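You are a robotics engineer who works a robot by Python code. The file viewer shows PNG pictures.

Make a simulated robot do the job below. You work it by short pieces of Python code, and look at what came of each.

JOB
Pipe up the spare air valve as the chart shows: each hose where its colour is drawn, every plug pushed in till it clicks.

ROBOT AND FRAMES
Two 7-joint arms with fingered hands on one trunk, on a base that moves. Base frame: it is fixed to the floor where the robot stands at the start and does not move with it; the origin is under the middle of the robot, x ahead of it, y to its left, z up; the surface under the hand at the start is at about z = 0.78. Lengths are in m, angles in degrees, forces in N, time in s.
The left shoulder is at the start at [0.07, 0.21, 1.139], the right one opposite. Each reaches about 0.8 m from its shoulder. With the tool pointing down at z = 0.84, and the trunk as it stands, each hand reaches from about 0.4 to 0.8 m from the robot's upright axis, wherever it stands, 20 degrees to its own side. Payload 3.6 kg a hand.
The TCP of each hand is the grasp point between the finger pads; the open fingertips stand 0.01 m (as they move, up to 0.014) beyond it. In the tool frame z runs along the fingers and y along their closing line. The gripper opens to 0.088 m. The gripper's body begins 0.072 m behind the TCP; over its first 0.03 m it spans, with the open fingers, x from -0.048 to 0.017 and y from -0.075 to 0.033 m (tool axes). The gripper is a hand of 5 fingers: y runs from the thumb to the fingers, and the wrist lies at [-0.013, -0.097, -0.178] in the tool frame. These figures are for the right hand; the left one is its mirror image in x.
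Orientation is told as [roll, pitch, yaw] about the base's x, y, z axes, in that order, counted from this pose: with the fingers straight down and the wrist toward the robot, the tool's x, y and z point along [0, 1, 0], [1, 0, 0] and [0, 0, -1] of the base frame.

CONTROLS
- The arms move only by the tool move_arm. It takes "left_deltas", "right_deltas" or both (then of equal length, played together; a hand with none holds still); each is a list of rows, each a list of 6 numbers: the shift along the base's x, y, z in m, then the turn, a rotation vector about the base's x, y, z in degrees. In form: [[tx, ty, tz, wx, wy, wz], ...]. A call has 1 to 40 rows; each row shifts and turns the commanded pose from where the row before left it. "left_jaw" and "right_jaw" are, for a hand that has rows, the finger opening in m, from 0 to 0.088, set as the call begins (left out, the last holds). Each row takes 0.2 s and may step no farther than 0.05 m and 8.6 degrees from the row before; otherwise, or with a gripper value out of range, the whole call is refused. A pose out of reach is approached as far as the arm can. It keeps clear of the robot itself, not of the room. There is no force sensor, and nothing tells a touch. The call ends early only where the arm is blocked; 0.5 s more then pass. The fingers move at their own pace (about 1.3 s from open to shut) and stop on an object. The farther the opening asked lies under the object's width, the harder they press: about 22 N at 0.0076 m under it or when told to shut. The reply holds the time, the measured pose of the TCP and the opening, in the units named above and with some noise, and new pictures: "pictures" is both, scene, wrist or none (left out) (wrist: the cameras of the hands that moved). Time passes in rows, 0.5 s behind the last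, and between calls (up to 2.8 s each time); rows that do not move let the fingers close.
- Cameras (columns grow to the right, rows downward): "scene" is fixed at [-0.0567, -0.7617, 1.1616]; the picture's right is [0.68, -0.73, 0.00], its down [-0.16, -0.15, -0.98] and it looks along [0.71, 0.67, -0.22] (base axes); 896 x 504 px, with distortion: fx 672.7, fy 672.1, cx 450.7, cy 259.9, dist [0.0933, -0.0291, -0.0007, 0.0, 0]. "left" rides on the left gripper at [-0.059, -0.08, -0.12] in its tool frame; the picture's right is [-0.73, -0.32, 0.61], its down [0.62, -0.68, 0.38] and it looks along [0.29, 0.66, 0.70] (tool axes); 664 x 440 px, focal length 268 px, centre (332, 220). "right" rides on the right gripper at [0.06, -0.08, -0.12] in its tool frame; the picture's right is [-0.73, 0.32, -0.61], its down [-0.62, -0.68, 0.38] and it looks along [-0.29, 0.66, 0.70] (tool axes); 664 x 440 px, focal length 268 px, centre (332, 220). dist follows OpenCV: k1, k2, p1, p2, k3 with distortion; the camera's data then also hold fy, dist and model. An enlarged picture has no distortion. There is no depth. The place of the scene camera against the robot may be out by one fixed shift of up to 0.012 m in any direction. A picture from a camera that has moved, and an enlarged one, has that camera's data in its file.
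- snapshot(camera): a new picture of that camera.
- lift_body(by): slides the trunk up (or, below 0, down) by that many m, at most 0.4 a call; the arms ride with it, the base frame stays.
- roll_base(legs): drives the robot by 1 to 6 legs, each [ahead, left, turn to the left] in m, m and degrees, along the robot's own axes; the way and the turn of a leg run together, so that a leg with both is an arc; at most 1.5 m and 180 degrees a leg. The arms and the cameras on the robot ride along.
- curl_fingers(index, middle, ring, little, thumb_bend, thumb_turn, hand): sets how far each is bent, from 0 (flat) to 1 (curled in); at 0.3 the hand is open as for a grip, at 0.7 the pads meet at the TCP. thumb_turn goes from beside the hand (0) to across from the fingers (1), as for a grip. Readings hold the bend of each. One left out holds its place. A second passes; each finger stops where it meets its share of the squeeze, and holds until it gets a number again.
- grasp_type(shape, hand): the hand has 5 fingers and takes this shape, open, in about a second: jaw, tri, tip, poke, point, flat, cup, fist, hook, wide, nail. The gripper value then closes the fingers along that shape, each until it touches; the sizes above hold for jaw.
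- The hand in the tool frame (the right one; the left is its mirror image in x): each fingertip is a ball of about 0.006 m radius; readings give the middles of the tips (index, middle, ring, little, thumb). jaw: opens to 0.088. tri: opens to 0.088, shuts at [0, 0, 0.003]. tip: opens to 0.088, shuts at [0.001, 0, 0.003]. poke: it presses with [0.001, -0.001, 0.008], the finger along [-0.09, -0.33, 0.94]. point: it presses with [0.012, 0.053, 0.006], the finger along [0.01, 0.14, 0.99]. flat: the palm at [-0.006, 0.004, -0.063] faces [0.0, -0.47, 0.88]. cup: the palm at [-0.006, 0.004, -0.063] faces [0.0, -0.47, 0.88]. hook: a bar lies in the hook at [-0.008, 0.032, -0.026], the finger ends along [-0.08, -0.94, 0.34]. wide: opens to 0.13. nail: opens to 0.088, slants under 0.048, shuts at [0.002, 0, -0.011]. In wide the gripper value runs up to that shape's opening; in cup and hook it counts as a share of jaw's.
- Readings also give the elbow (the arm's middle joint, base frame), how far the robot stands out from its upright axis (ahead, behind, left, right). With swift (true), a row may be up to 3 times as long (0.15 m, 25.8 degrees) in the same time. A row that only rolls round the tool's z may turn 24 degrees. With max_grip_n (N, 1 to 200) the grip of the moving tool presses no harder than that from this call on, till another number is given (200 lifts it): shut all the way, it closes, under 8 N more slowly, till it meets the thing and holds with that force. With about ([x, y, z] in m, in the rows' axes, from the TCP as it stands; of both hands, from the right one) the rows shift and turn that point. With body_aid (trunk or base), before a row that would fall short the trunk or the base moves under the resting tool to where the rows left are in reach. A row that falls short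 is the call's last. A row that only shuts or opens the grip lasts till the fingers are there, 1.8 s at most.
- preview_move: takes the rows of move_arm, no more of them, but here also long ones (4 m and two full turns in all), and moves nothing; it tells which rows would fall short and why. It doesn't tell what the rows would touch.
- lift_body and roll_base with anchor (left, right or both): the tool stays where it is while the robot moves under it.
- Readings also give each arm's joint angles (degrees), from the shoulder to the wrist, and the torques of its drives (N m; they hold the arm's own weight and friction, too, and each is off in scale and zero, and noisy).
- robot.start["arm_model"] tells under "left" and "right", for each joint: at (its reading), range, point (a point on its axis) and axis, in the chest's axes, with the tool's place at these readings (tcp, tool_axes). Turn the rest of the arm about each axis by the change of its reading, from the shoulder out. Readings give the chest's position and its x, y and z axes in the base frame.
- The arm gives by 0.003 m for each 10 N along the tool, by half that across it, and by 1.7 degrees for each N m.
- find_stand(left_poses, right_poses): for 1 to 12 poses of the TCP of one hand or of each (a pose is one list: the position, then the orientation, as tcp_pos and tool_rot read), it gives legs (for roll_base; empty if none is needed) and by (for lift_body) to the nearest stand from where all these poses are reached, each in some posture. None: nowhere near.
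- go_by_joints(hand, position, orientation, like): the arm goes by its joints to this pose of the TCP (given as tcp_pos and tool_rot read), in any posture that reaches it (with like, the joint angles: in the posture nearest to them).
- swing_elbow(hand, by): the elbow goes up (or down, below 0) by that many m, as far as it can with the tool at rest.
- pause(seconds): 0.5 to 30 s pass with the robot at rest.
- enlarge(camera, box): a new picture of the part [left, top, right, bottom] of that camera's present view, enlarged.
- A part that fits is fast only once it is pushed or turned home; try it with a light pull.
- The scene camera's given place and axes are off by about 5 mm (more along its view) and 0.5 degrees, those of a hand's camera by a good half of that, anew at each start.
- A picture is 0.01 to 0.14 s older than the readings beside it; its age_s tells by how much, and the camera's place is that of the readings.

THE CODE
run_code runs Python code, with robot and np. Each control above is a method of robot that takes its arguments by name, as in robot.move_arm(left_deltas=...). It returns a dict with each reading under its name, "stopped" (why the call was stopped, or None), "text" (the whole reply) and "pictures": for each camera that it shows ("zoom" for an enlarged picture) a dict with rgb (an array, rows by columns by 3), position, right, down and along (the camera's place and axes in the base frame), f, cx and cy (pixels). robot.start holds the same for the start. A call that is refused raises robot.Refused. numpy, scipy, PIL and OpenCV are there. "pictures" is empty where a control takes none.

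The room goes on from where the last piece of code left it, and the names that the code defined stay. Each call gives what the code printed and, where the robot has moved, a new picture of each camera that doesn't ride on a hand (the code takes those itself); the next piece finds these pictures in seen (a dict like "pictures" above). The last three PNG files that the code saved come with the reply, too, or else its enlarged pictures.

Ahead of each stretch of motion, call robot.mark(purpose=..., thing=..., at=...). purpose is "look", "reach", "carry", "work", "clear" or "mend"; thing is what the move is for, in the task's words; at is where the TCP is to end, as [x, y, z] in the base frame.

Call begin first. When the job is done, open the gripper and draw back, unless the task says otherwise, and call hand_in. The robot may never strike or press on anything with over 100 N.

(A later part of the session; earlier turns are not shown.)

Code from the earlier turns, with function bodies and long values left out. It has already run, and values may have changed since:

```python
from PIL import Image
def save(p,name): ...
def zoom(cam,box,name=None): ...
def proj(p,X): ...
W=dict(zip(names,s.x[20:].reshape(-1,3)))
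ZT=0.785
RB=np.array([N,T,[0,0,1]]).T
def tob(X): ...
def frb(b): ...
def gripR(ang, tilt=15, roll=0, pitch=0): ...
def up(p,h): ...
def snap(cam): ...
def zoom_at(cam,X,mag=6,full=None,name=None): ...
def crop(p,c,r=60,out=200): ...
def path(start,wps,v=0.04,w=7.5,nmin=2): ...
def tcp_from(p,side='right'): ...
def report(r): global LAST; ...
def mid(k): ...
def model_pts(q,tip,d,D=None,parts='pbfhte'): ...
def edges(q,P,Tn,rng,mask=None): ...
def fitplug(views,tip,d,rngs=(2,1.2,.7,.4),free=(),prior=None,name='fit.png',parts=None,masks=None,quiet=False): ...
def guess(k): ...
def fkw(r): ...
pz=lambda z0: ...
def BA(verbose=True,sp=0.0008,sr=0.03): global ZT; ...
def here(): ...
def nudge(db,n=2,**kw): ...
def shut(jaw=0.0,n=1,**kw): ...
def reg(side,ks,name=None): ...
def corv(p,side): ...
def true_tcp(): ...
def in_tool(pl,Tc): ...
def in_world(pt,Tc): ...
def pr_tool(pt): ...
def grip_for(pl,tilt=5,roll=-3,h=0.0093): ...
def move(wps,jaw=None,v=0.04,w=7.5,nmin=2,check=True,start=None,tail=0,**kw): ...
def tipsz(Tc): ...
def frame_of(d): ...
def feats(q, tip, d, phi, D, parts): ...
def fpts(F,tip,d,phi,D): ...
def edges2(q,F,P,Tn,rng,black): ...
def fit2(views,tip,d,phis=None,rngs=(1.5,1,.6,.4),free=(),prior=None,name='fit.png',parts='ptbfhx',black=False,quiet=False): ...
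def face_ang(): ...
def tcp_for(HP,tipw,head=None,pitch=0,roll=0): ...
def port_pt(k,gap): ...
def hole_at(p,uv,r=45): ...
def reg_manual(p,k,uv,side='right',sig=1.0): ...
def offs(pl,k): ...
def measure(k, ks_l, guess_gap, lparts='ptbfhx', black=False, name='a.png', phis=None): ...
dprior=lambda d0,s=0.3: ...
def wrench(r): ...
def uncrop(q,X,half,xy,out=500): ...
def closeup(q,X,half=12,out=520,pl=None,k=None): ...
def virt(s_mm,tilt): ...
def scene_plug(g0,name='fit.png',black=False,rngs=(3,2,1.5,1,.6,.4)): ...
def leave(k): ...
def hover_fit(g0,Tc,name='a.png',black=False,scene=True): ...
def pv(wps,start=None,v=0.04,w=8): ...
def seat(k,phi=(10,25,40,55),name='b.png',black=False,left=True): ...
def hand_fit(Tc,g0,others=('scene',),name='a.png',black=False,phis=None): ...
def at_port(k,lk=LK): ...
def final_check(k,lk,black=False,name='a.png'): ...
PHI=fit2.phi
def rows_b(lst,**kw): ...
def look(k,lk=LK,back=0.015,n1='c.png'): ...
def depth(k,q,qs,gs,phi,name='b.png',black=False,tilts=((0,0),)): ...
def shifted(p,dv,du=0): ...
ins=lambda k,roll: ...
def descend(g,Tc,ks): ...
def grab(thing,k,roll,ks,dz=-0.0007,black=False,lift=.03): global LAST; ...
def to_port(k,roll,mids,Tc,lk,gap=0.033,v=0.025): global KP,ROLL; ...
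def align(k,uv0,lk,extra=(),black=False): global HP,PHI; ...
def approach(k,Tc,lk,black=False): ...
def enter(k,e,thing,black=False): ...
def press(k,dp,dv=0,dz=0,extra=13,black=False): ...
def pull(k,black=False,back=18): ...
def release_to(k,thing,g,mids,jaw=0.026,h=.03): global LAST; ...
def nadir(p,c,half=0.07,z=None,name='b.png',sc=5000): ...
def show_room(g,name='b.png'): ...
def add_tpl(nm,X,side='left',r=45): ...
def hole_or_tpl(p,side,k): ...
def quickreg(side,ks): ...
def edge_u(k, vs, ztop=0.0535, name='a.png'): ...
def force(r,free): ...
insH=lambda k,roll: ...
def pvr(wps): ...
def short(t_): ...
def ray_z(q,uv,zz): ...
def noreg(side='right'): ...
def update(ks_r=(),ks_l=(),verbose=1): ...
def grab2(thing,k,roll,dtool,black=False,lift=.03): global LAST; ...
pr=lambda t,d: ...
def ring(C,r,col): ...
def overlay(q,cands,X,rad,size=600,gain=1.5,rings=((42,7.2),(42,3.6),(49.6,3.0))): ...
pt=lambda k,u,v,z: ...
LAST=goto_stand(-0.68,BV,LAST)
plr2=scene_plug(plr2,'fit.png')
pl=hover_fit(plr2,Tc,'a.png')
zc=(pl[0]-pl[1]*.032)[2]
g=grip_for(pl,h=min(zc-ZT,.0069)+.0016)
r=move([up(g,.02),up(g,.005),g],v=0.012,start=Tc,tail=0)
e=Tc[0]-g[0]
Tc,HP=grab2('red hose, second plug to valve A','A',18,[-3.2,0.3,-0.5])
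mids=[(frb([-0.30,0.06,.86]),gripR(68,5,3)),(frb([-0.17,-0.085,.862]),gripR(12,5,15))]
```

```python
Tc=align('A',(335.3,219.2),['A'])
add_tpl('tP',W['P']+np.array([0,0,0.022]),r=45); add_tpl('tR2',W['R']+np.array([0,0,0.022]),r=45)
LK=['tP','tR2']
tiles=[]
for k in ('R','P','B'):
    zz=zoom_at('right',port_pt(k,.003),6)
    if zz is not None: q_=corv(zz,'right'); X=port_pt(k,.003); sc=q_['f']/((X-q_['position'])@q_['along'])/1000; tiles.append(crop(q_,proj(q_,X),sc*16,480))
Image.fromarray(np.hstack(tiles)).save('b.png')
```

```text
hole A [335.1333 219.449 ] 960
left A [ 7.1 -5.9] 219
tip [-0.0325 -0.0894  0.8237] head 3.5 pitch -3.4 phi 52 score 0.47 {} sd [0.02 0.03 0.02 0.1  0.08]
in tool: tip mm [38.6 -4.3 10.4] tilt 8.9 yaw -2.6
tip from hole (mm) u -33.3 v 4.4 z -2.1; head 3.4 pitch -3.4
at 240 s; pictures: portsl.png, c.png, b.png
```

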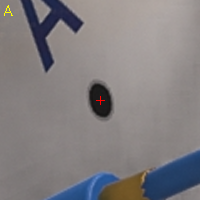

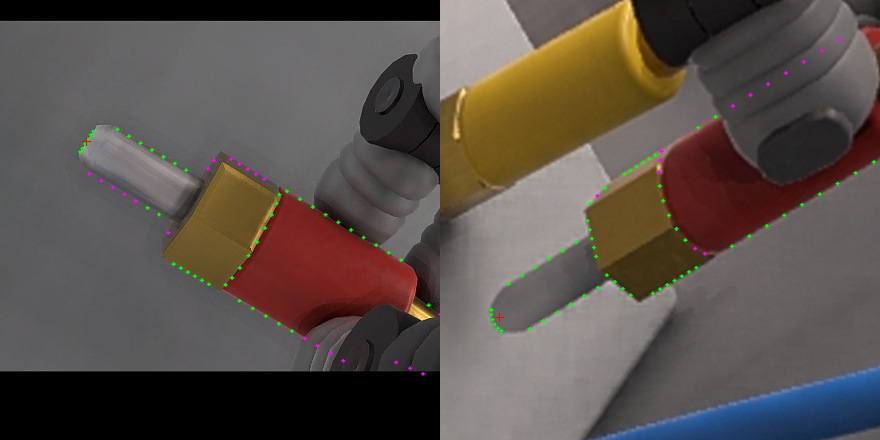

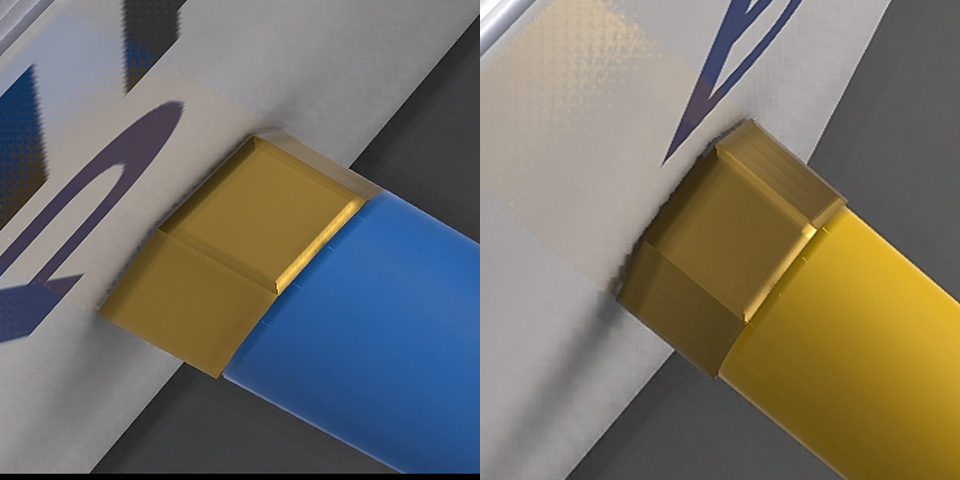

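```python
pl,e=approach('A',(Tc[0]+RB@np.array([0.000,-0.0008,0]),Tc[1]),LK); free=list(LAST['right_joint torques'])
```

```text
t 242.7 stopped None gap 0.0075 q [60.5, 59.4, -94.6, 63.4, 65.6, -60.3, 131.7] chest z 1.2765
  tcp bench [-0.044  -0.0964  0.8286] minus cmd (bench mm) [-1.8  1.1 -0.1] deg [-0.12 -0.33 -0.07] read-cam [ 0.9  0.1 -0.3]
[10.58, 6.49, 4.37, -0.36, -0.32, -0.12, -0.01]
left reg mm [-1.6  1.3  0.7] max res px 0.1
by readings: tip from hole (mm) u -4.2 v 1.4 z -0.1; head -0.1 pitch 0.8
by pictures: tip from hole (mm) u -4.0 v -0.3 z -0.9; head -0.7 pitch 0.0
at 243 s; pictures: scene, a.png, b.png
```

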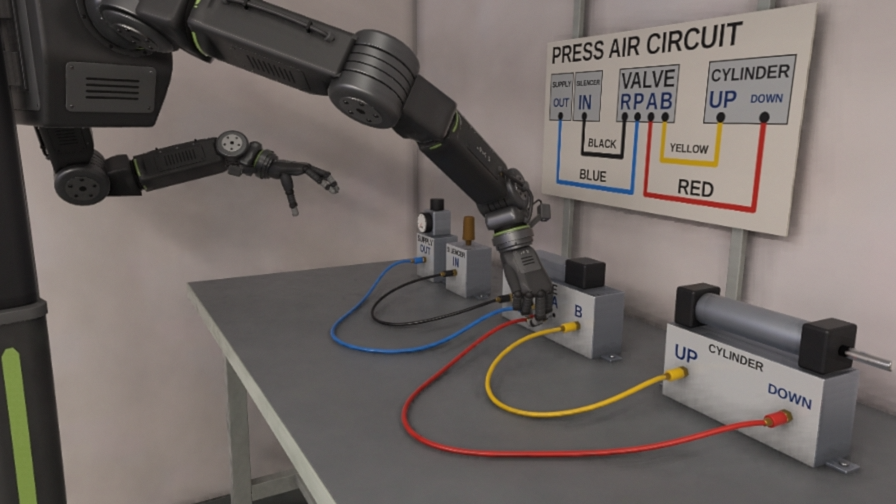

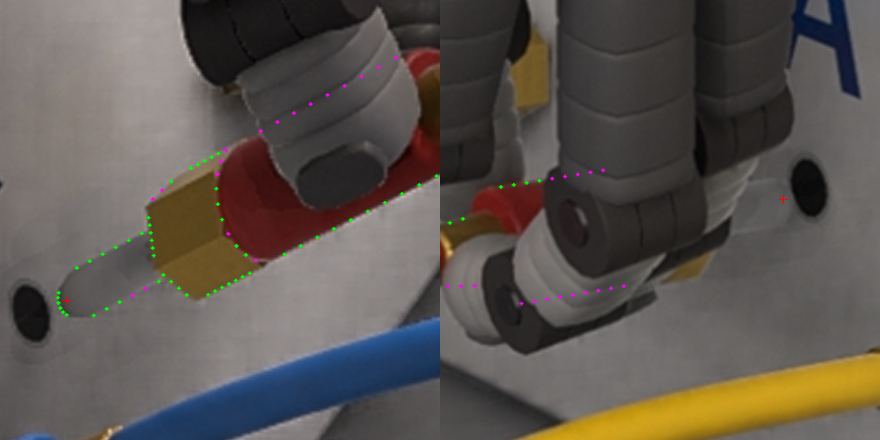

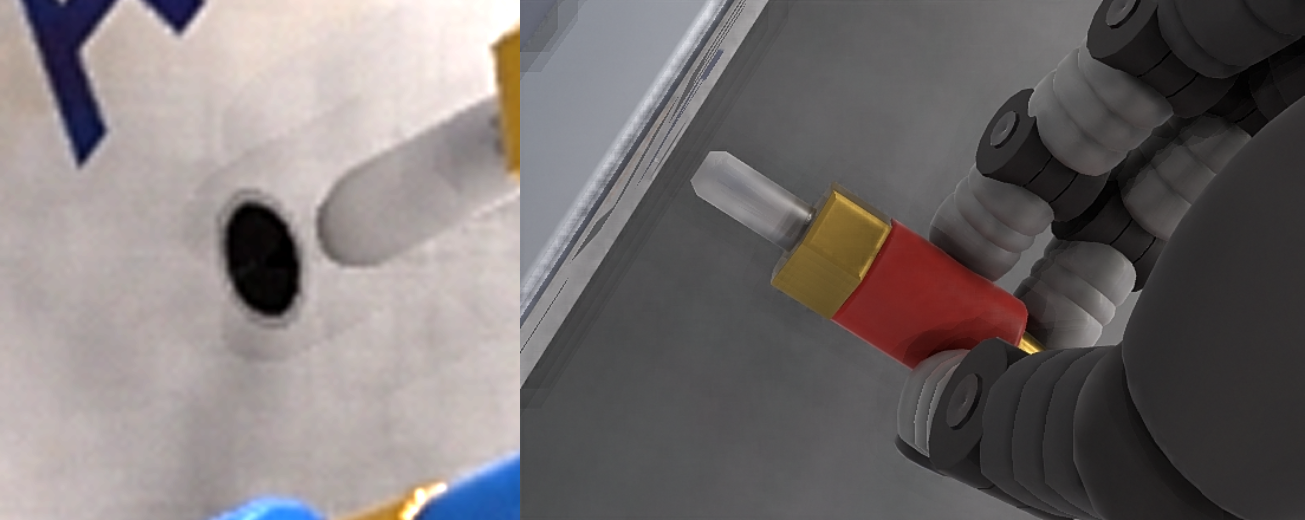

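```python
dp=enter('A',[-4.2,0.1,-0.7],'red hose plug into valve A'); force(LAST,free)
```

```text
t 244.2 stopped None gap 0.006 q [60.7, 57.6, -93.9, 59.4, 66.7, -60.3, 128.9] chest z 1.2774
  tcp bench [-0.0346 -0.0994  0.8294] minus cmd (bench mm) [-3.2 -1.8  0. ] deg [-0.27 -0.18  0.06] read-cam [ 0.9 -0.1  0.5]
  read moved [ 9.3 -3.2  1.6] asked [10.7 -0.1  0.7] torques [13.11, 4.69, 5.39, -1.19, -0.52, 0.77, 0.0] tips [[0.0065, 0.0071, 0.0035], [-0.0069, 0.0052, 0.0044]] [-0.0006, -0.0123, 0.0016]
left reg mm [-1.6  1.4  0.8] max res px 0.1
tip from hole (mm) u 4.3 v 0.2 z -0.2; head 2.4 pitch -0.5
   phi 51 points 76
in tool: tip mm [37.4 -5.7 12.1] tilt 10.7 yaw -4.5
force only [ 5.1  0.6 -0.8] res [ 0.64 -0.87 -0.19 -0.7   0.08 -0.02 -0.11]
with moment [ 9.29  0.02 -2.81  0.07  0.8  -0.06]
at 244 s; pictures: scene, c.png, b.png
```

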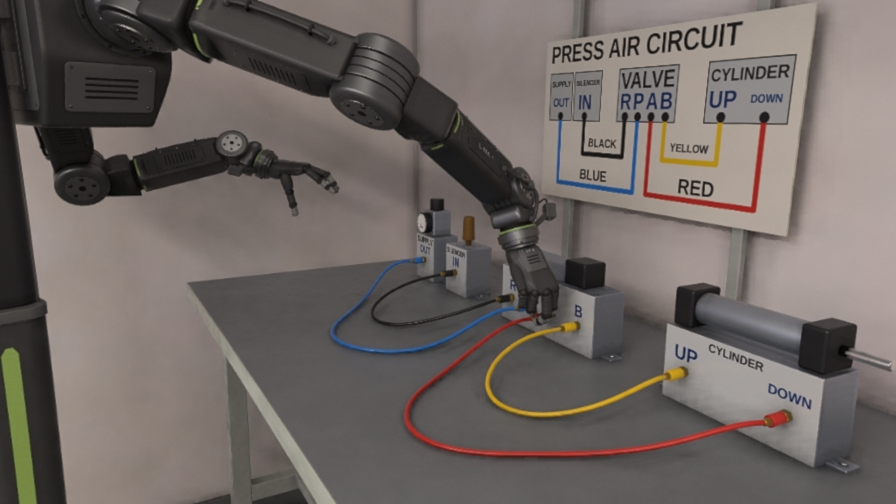

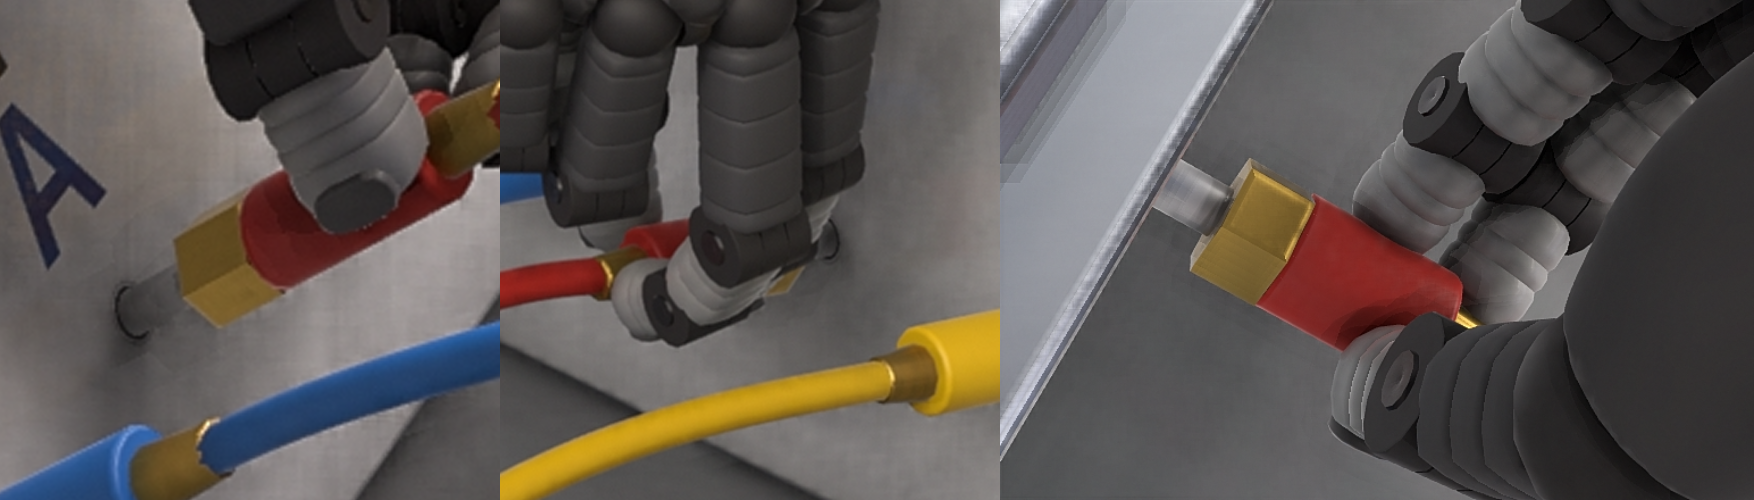

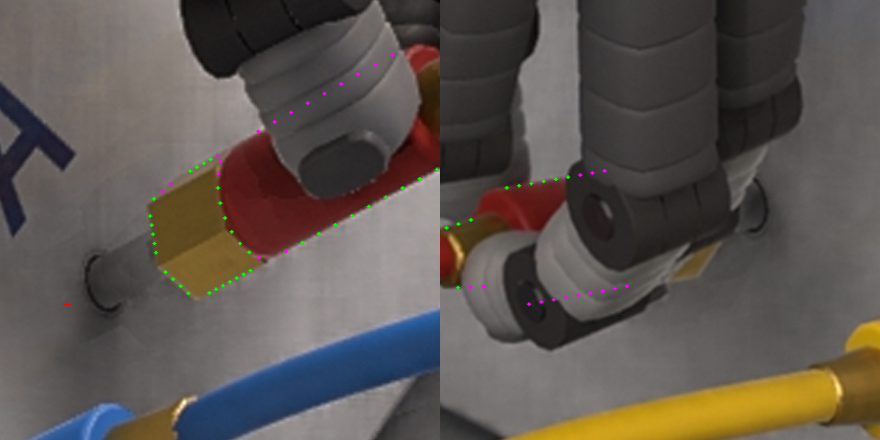

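```python
dp,H=press('A',dp,dv=2.6,dz=0.0,extra=10); force(LAST,free)
```

```text
t 246.4 stopped None gap 0.003 q [60.8, 53.6, -92.9, 52.2, 68.3, -60.8, 125.0] chest z 1.2771
  tcp bench [-0.0226 -0.0974  0.8294] minus cmd (bench mm) [-10.9  -3.   -0. ] deg [-0.47  0.25 -0.34] read-cam [ 0.3 -1.1  0.4]
  read moved [11.8  0.9 -0.1] asked [19.7  3.2  0. ] torques [21.42, 0.69, 8.78, 0.25, -1.02, 4.37, 0.45] tips [[0.0091, 0.0062, 0.0034], [-0.0082, 0.0064, 0.0038]] [-0.0021, -0.0126, 0.0022]
left reg mm [-0.1  0.7  0.5] max res px 0.2
tip from hole (mm) u 14.2 v 0.9 z -0.8; head 1.8 pitch -0.5
   phi 44 points 78
in tool: tip mm [35.4 -5.4 11.9] tilt 10.3 yaw -4.4
force only [22.7  4.9 -2.2] res [ 1.56 -0.34 -1.11 -0.13  0.04  0.06 -0.07]
with moment [23.79  4.85 -2.74 -0.04  0.2   0.03]
at 246 s; pictures: scene, c.png, b.png
```

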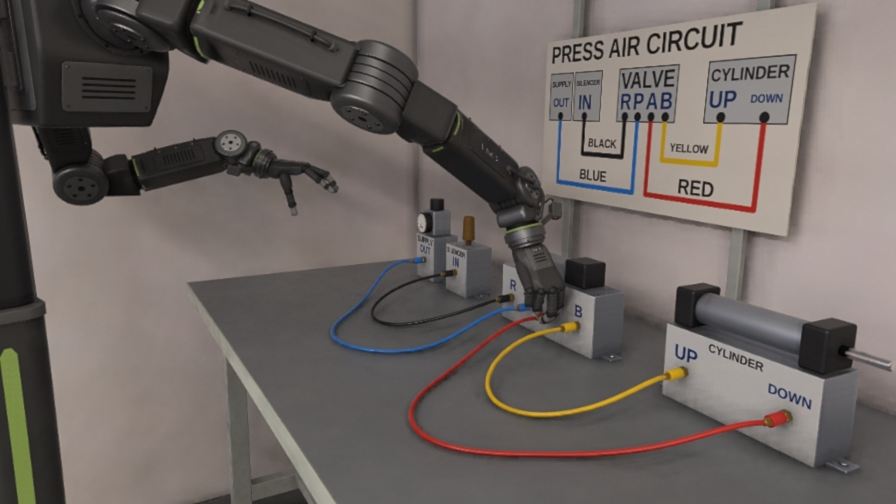

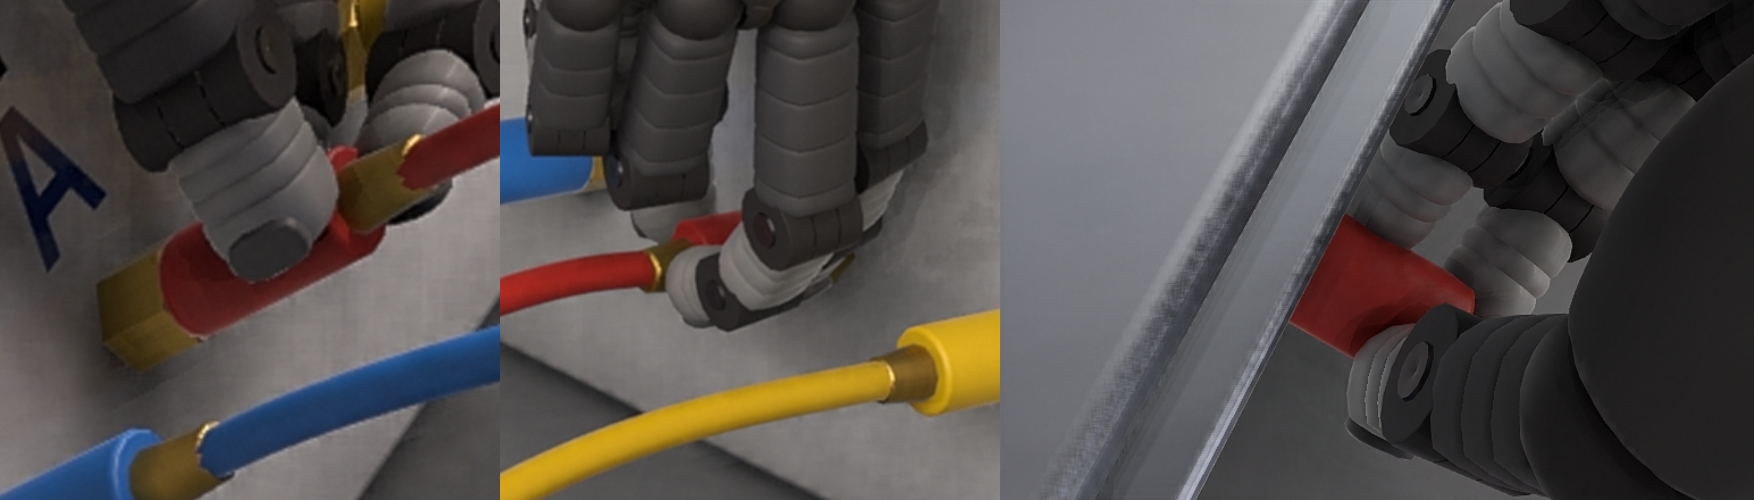

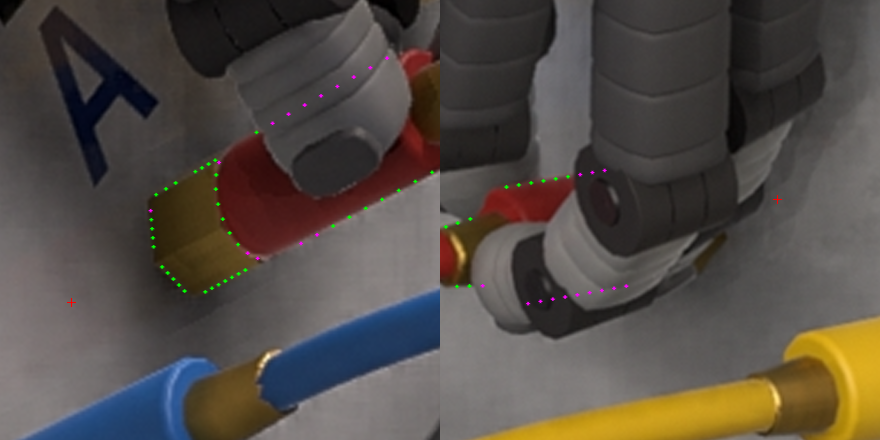

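```python
r=rows_b([[-3.5,-0.3,0]]*4); force(r,free)
q,qs,zr=look('A',LK); pl,dp=depth('A',q,qs,[11,13,14],[PHI,PHI-8]); pr_tool(in_tool(pl,here()))
```

```text
t 247.6 stopped None gap 0.0025 q [60.6, 56.0, -92.9, 56.8, 66.8, -60.6, 127.8] chest z 1.2774
  tcp bench [-0.0251 -0.0961  0.8294] minus cmd (bench mm) [ 0.7 -0.5 -0.1] deg [-0.34 -0.34 -0.18] read-cam [ 0.2 -1.1  1. ]
  read moved [-2.5  1.3  0.6] asked [-14.   -1.2   0. ] torques [8.26, 2.91, 3.57, 1.37, 0.67, 0.02, -0.27] tips [[0.0087, 0.0078, 0.0039], [-0.0071, 0.0052, 0.0041]] [0.0007, -0.0113, 0.0027]
force only [-1.8  4.2 -5.1] res [ 0.17 -0.17 -0.   -0.38  0.06  0.04 -0.11]
with moment [ 0.07  3.47 -5.99  0.18  0.37  0.05]
left reg mm [0.1 1.1 0.2] max res px 0.1
tip from hole (mm) u 14.2 v 0.6 z -0.7; head 1.1 pitch 0.1
   phi 43 points 78
in tool: tip mm [37.9 -3.7 12.5] tilt 10.0 yaw -3.5
at 248 s; pictures: scene, c.png, b.png
```

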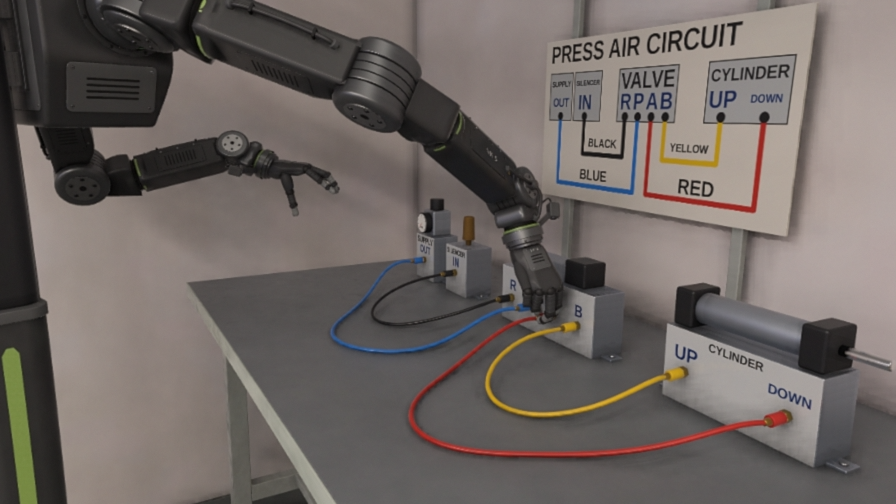

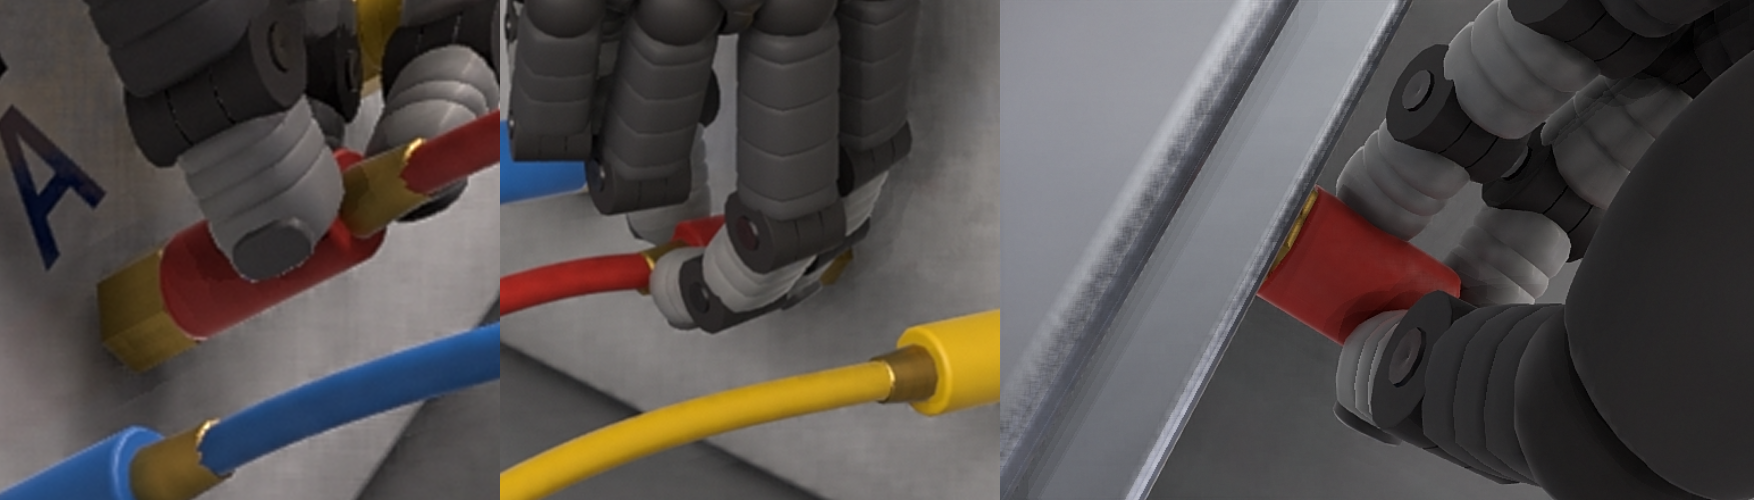

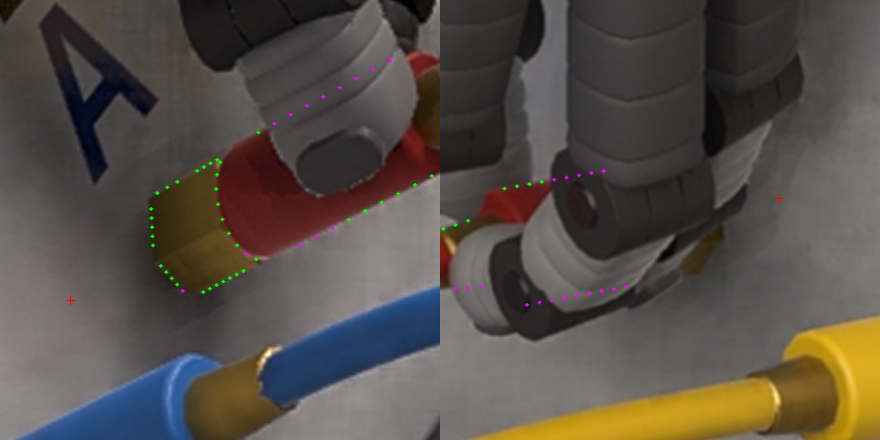

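```python
r=rows_b([[-2.2,-0.3,0.3]]); force(r,free)
q,qs,zr=look('A',LK); pl,dp=depth('A',q,qs,[11,13,14],[PHI,PHI-8]); pr_tool(in_tool(pl,here()))
```

```text
t 248.2 stopped None gap 0.0023 q [60.6, 56.6, -92.9, 57.8, 66.5, -60.5, 128.3] chest z 1.2761
  tcp bench [-0.0251 -0.0967  0.8314] minus cmd (bench mm) [ 2.9 -0.8  1.6] deg [-0.24 -0.52 -0.2 ] read-cam [ 0.3 -1.  -2.5]
  read moved [ 0.1 -0.5 -1.5] asked [-2.2 -0.3  0.3] torques [6.39, 5.01, 2.59, 0.91, 0.76, -1.04, -0.39] tips [[0.0087, 0.0078, 0.0039], [-0.0071, 0.0052, 0.0041]] [0.0007, -0.0113, 0.0027]
force only [-7.2  2.4 -3. ] res [-0.14 -0.    0.21 -0.41  0.07  0.06 -0.12]
with moment [-5.44  1.43 -3.75  0.28  0.36  0.08]
left reg mm [0.1 1.1 0.1] max res px 0.1
tip from hole (mm) u 14.2 v 0.6 z -0.7; head 0.8 pitch 0.2
   phi 43 points 75
in tool: tip mm [37.9 -4.3 12.2] tilt 10.0 yaw -3.3
at 248 s; pictures: scene, c.png, b.png
```

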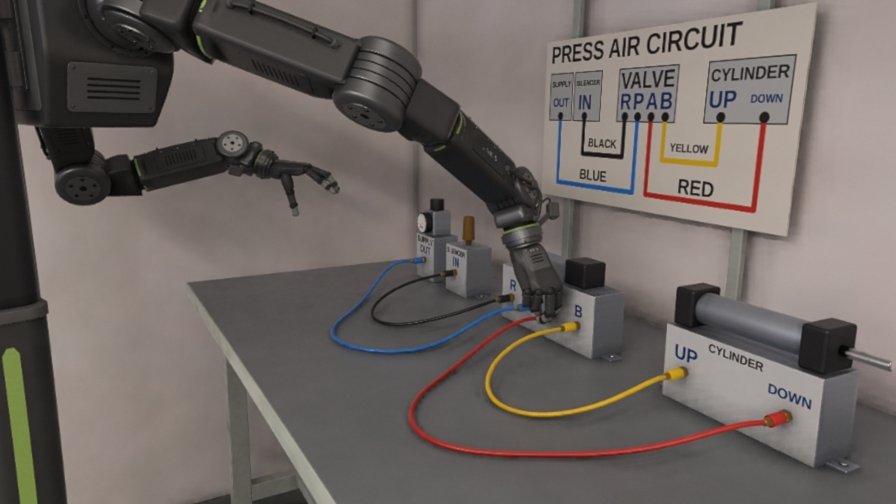

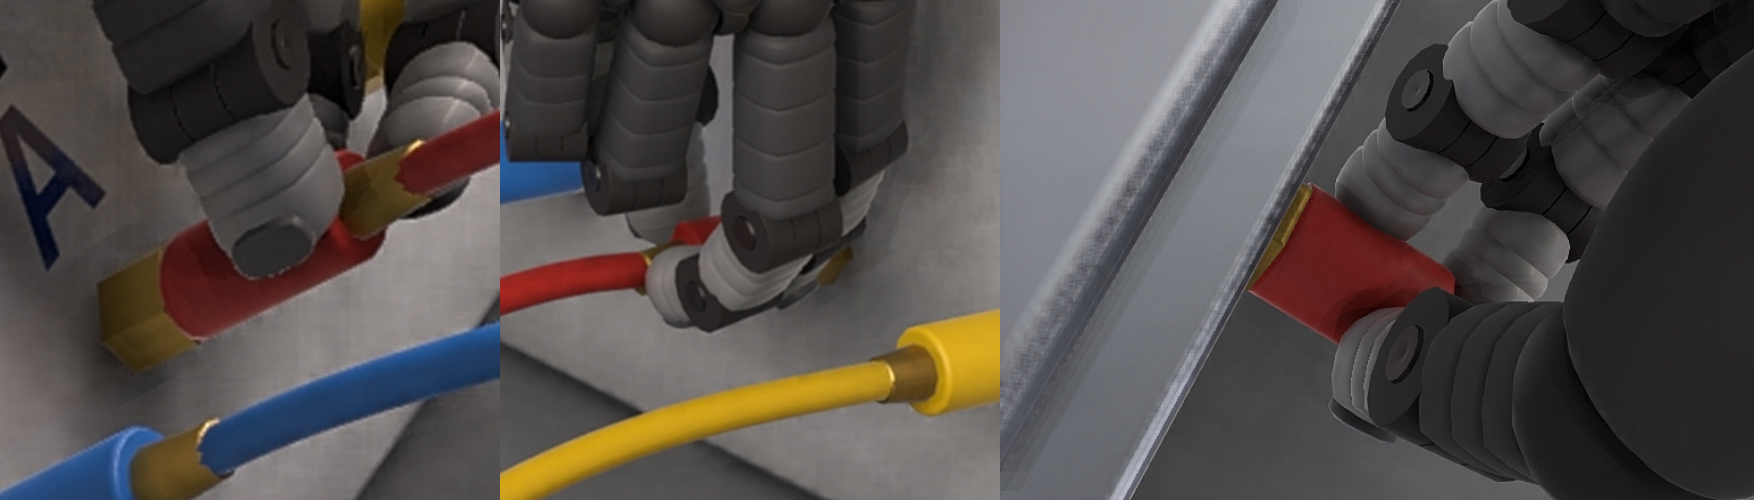

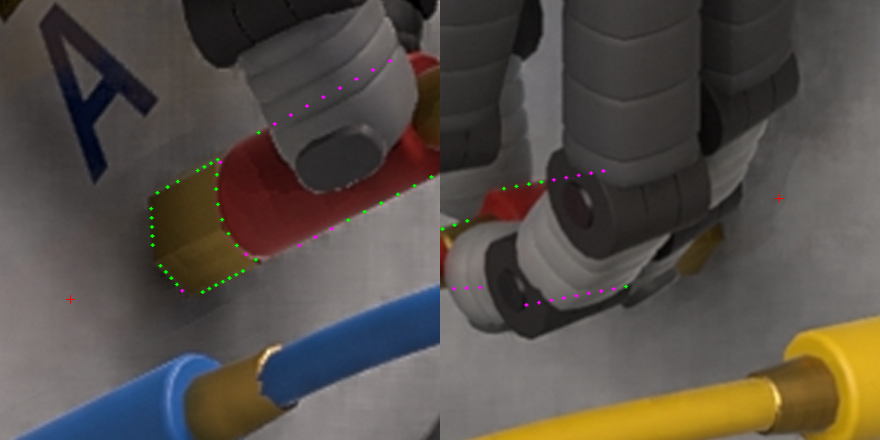

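```python
END=(frb([-0.27,-0.06,0.97]),gripR(45,5,8))
h=here(); w1=leave('A'); w2=(w1[0]+np.array([0,0,0.04])+RB@np.array([0,-.003,0]),w1[1])
t_=pv([w1,w2,END]); print(t_); assert 'every row' in t_
robot.mark(purpose='clear',thing='red plug in port A',at=END[0].tolist())
LAST=robot.move_arm(right_deltas=[[0.]*6],right_jaw=0.024)
w1=leave('A'); w2=(w1[0]+np.array([0,0,0.04])+RB@np.array([0,-.003,0]),w1[1])
r=move([w1,w2],v=0.025); noreg()
p=snap('right'); print('camera',tob(np.array(p['position']))); save(p,'c.png')
tiles=[]
for k in ('R','P','A','B'):
    zz=zoom_at('right',port_pt(k,.003),6)
    if zz is not None: q_=corv(zz,'right'); X=port_pt(k,.003); sc=q_['f']/((X-q_['position'])@q_['along'])/1000; tiles.append(crop(q_,proj(q_,X),sc*16,440))
Image.fromarray(np.hstack(tiles)).save('b.png')
```

```text
every row is in reach
t 250.8 stopped None gap 0.0238 q [65.4, 67.2, -90.3, 73.2, 65.0, -69.0, 129.6] chest z 1.2772
  tcp bench [-0.0419 -0.1081  0.8965] minus cmd (bench mm) [-0.7  0.4 -1.1] deg [ 0.1  -0.09  0.03] read-cam [-0.8 -0.1 -0.3]
camera [ 0.0002 -0.073   1.0428]
at 251 s; pictures: scene, c.png, b.png
```

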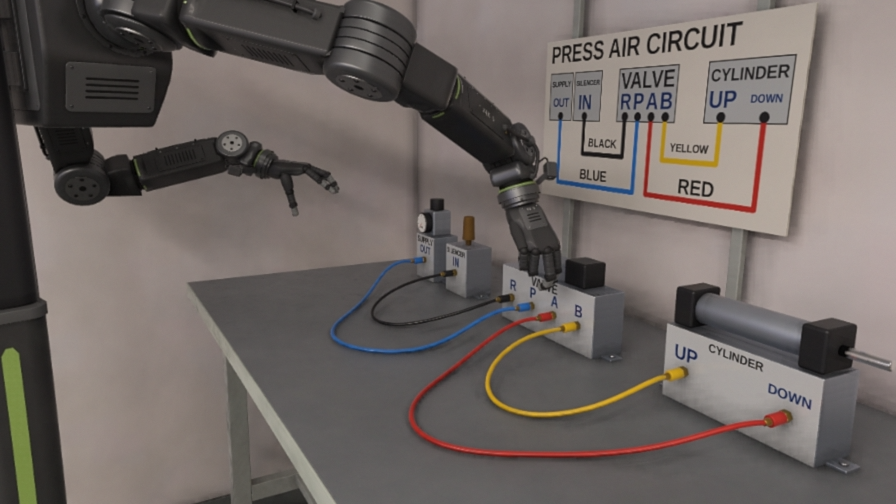

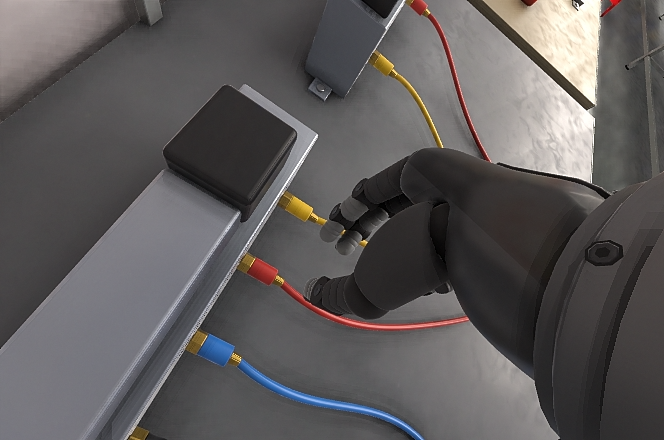

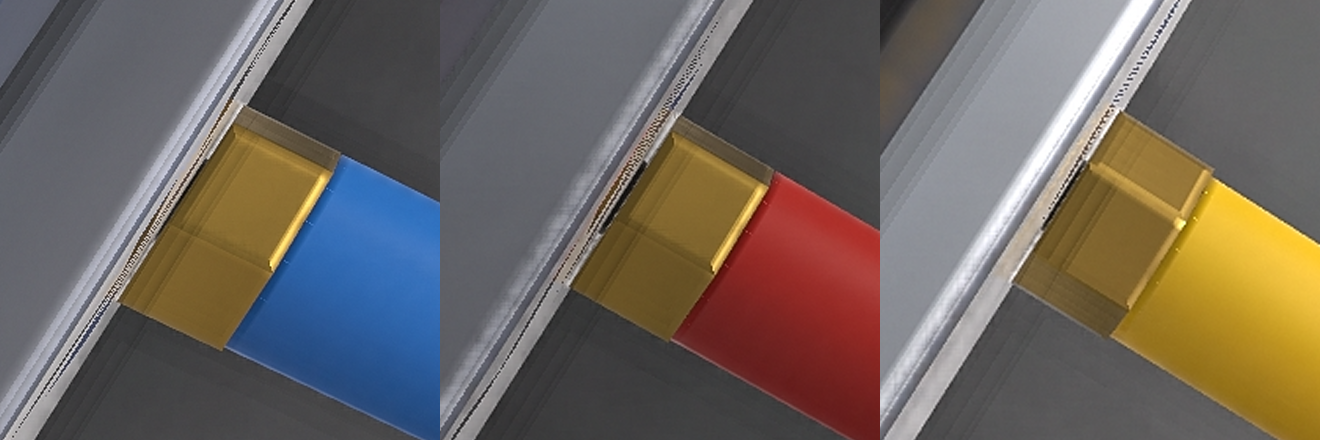

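```python
a=zoom('right',[108,400,168,440])['rgb']; b=zoom('right',[350,40,410,80])['rgb']; c=zoom('right',[385,0,445,40])['rgb']
Image.fromarray(np.hstack([a,b,c])).save('b.png')
quickreg('left',LK)
for k,blk in (('R',True),('P',False),('A',False),('B',False),('IN',True),('OUT',False)): seat(k,black=blk,name=None)
```

```text
left reg mm [0.1 1.1 0.1] max res px 0.2
R tip from hole (mm) u 13.6 v 0.2 z 0.0; head -0.6 pitch 0.8
P tip from hole (mm) u 14.0 v 0.2 z 0.0; head -0.3 pitch 0.6
A tip from hole (mm) u 13.9 v 0.8 z -0.1; head 1.1 pitch 1.4
B tip from hole (mm) u 14.0 v 0.5 z 0.1; head 1.3 pitch 1.0
IN tip from hole (mm) u 13.8 v 0.4 z 0.1; head 2.0 pitch -0.4
OUT tip from hole (mm) u 13.8 v 0.0 z 0.0; head 1.2 pitch 0.6
at 251 s; pictures: b.png
```

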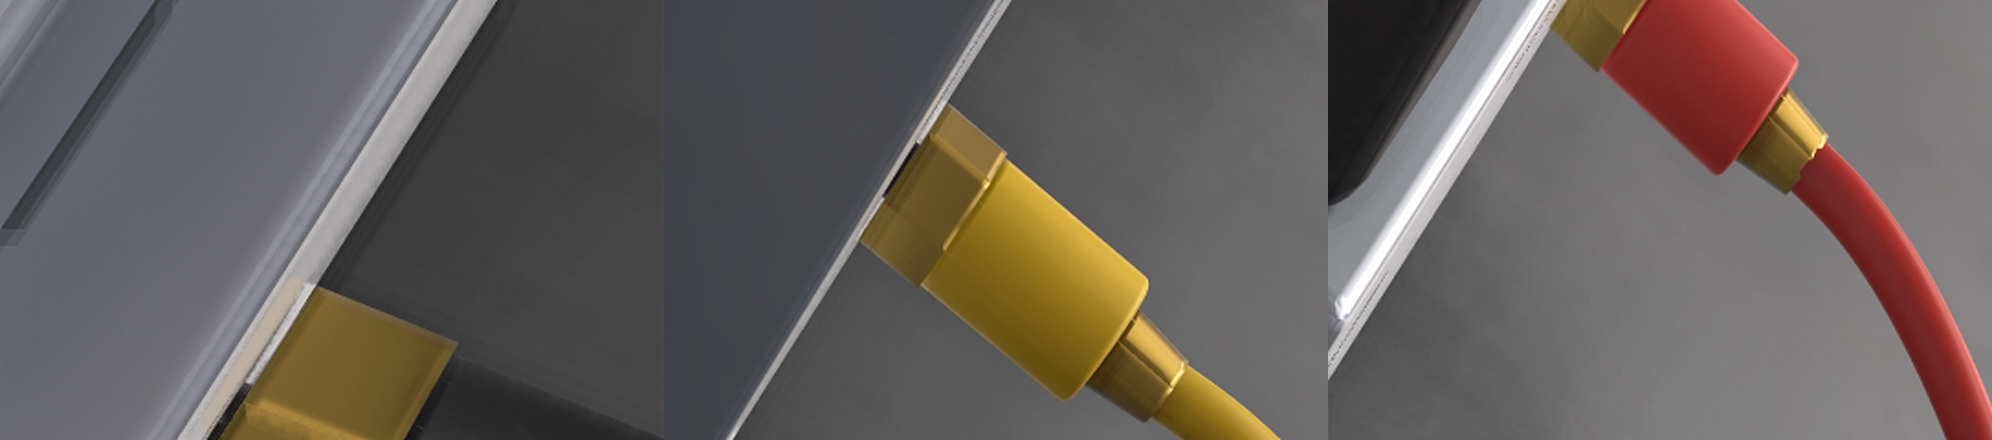

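```python
r=move([END],jaw=0.07,v=0.035,w=7.5,tail=1)
quickreg('left',LK)
for k,blk in (('OUT',False),('IN',True),('R',True),('P',False),('A',False),('B',False),('UP',False)): 
    try: seat(k,black=blk,name=None)
    except Exception as ex: print(k,ex)
seat('DOWN',left=False,name=None)
zoom('scene',[330,0,896,470],'a.png')
```

```text
t 253.2 stopped None gap 0.0711 q [63.6, 105.5, -97.0, 141.9, 36.2, -71.1, 117.7] chest z 1.2746
  tcp bench [-0.2698 -0.0597  0.9722] minus cmd (bench mm) [0.2 0.3 2.2] deg [-0.19  0.09 -0.18] read-cam [-0.2 -0.4  1.4]
left reg mm [0.  1.1 0.1] max res px 0.2
OUT tip from hole (mm) u 13.8 v 0.1 z 0.0; head 1.3 pitch 0.6
IN tip from hole (mm) u 13.8 v 0.4 z 0.2; head 2.1 pitch -0.2
R tip from hole (mm) u 13.6 v 0.2 z 0.0; head -0.6 pitch 0.8
P tip from hole (mm) u 14.0 v 0.2 z -0.0; head -0.2 pitch 0.6
A tip from hole (mm) u 13.9 v 0.8 z -0.1; head 1.0 pitch 1.4
B tip from hole (mm) u 14.0 v 0.5 z 0.0; head 1.3 pitch 1.0
UP tip from hole (mm) u 13.8 v 0.6 z -0.1; head 1.4 pitch 1.0
DOWN tip from hole (mm) u 13.8 v -0.3 z 0.3; head -1.5 pitch 1.9
at 253 s; pictures: scene, a.png
```

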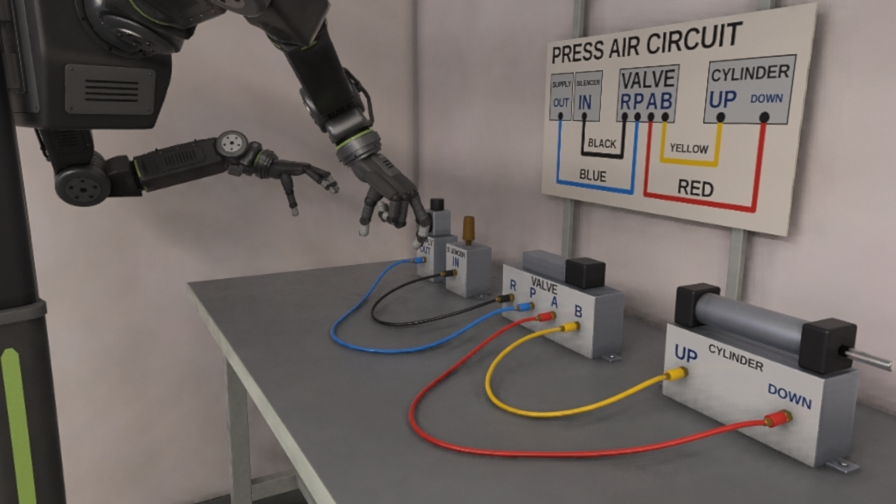

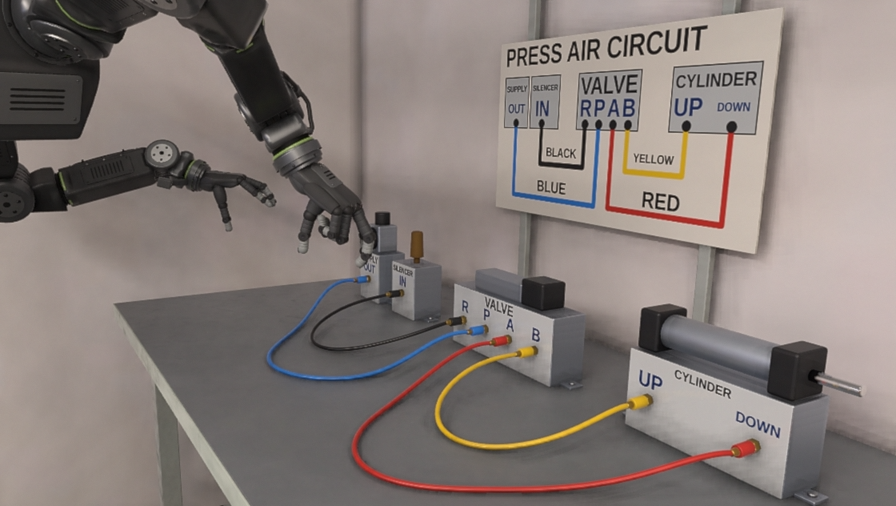

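Request:
hand_in()

```text
Handed in.
```

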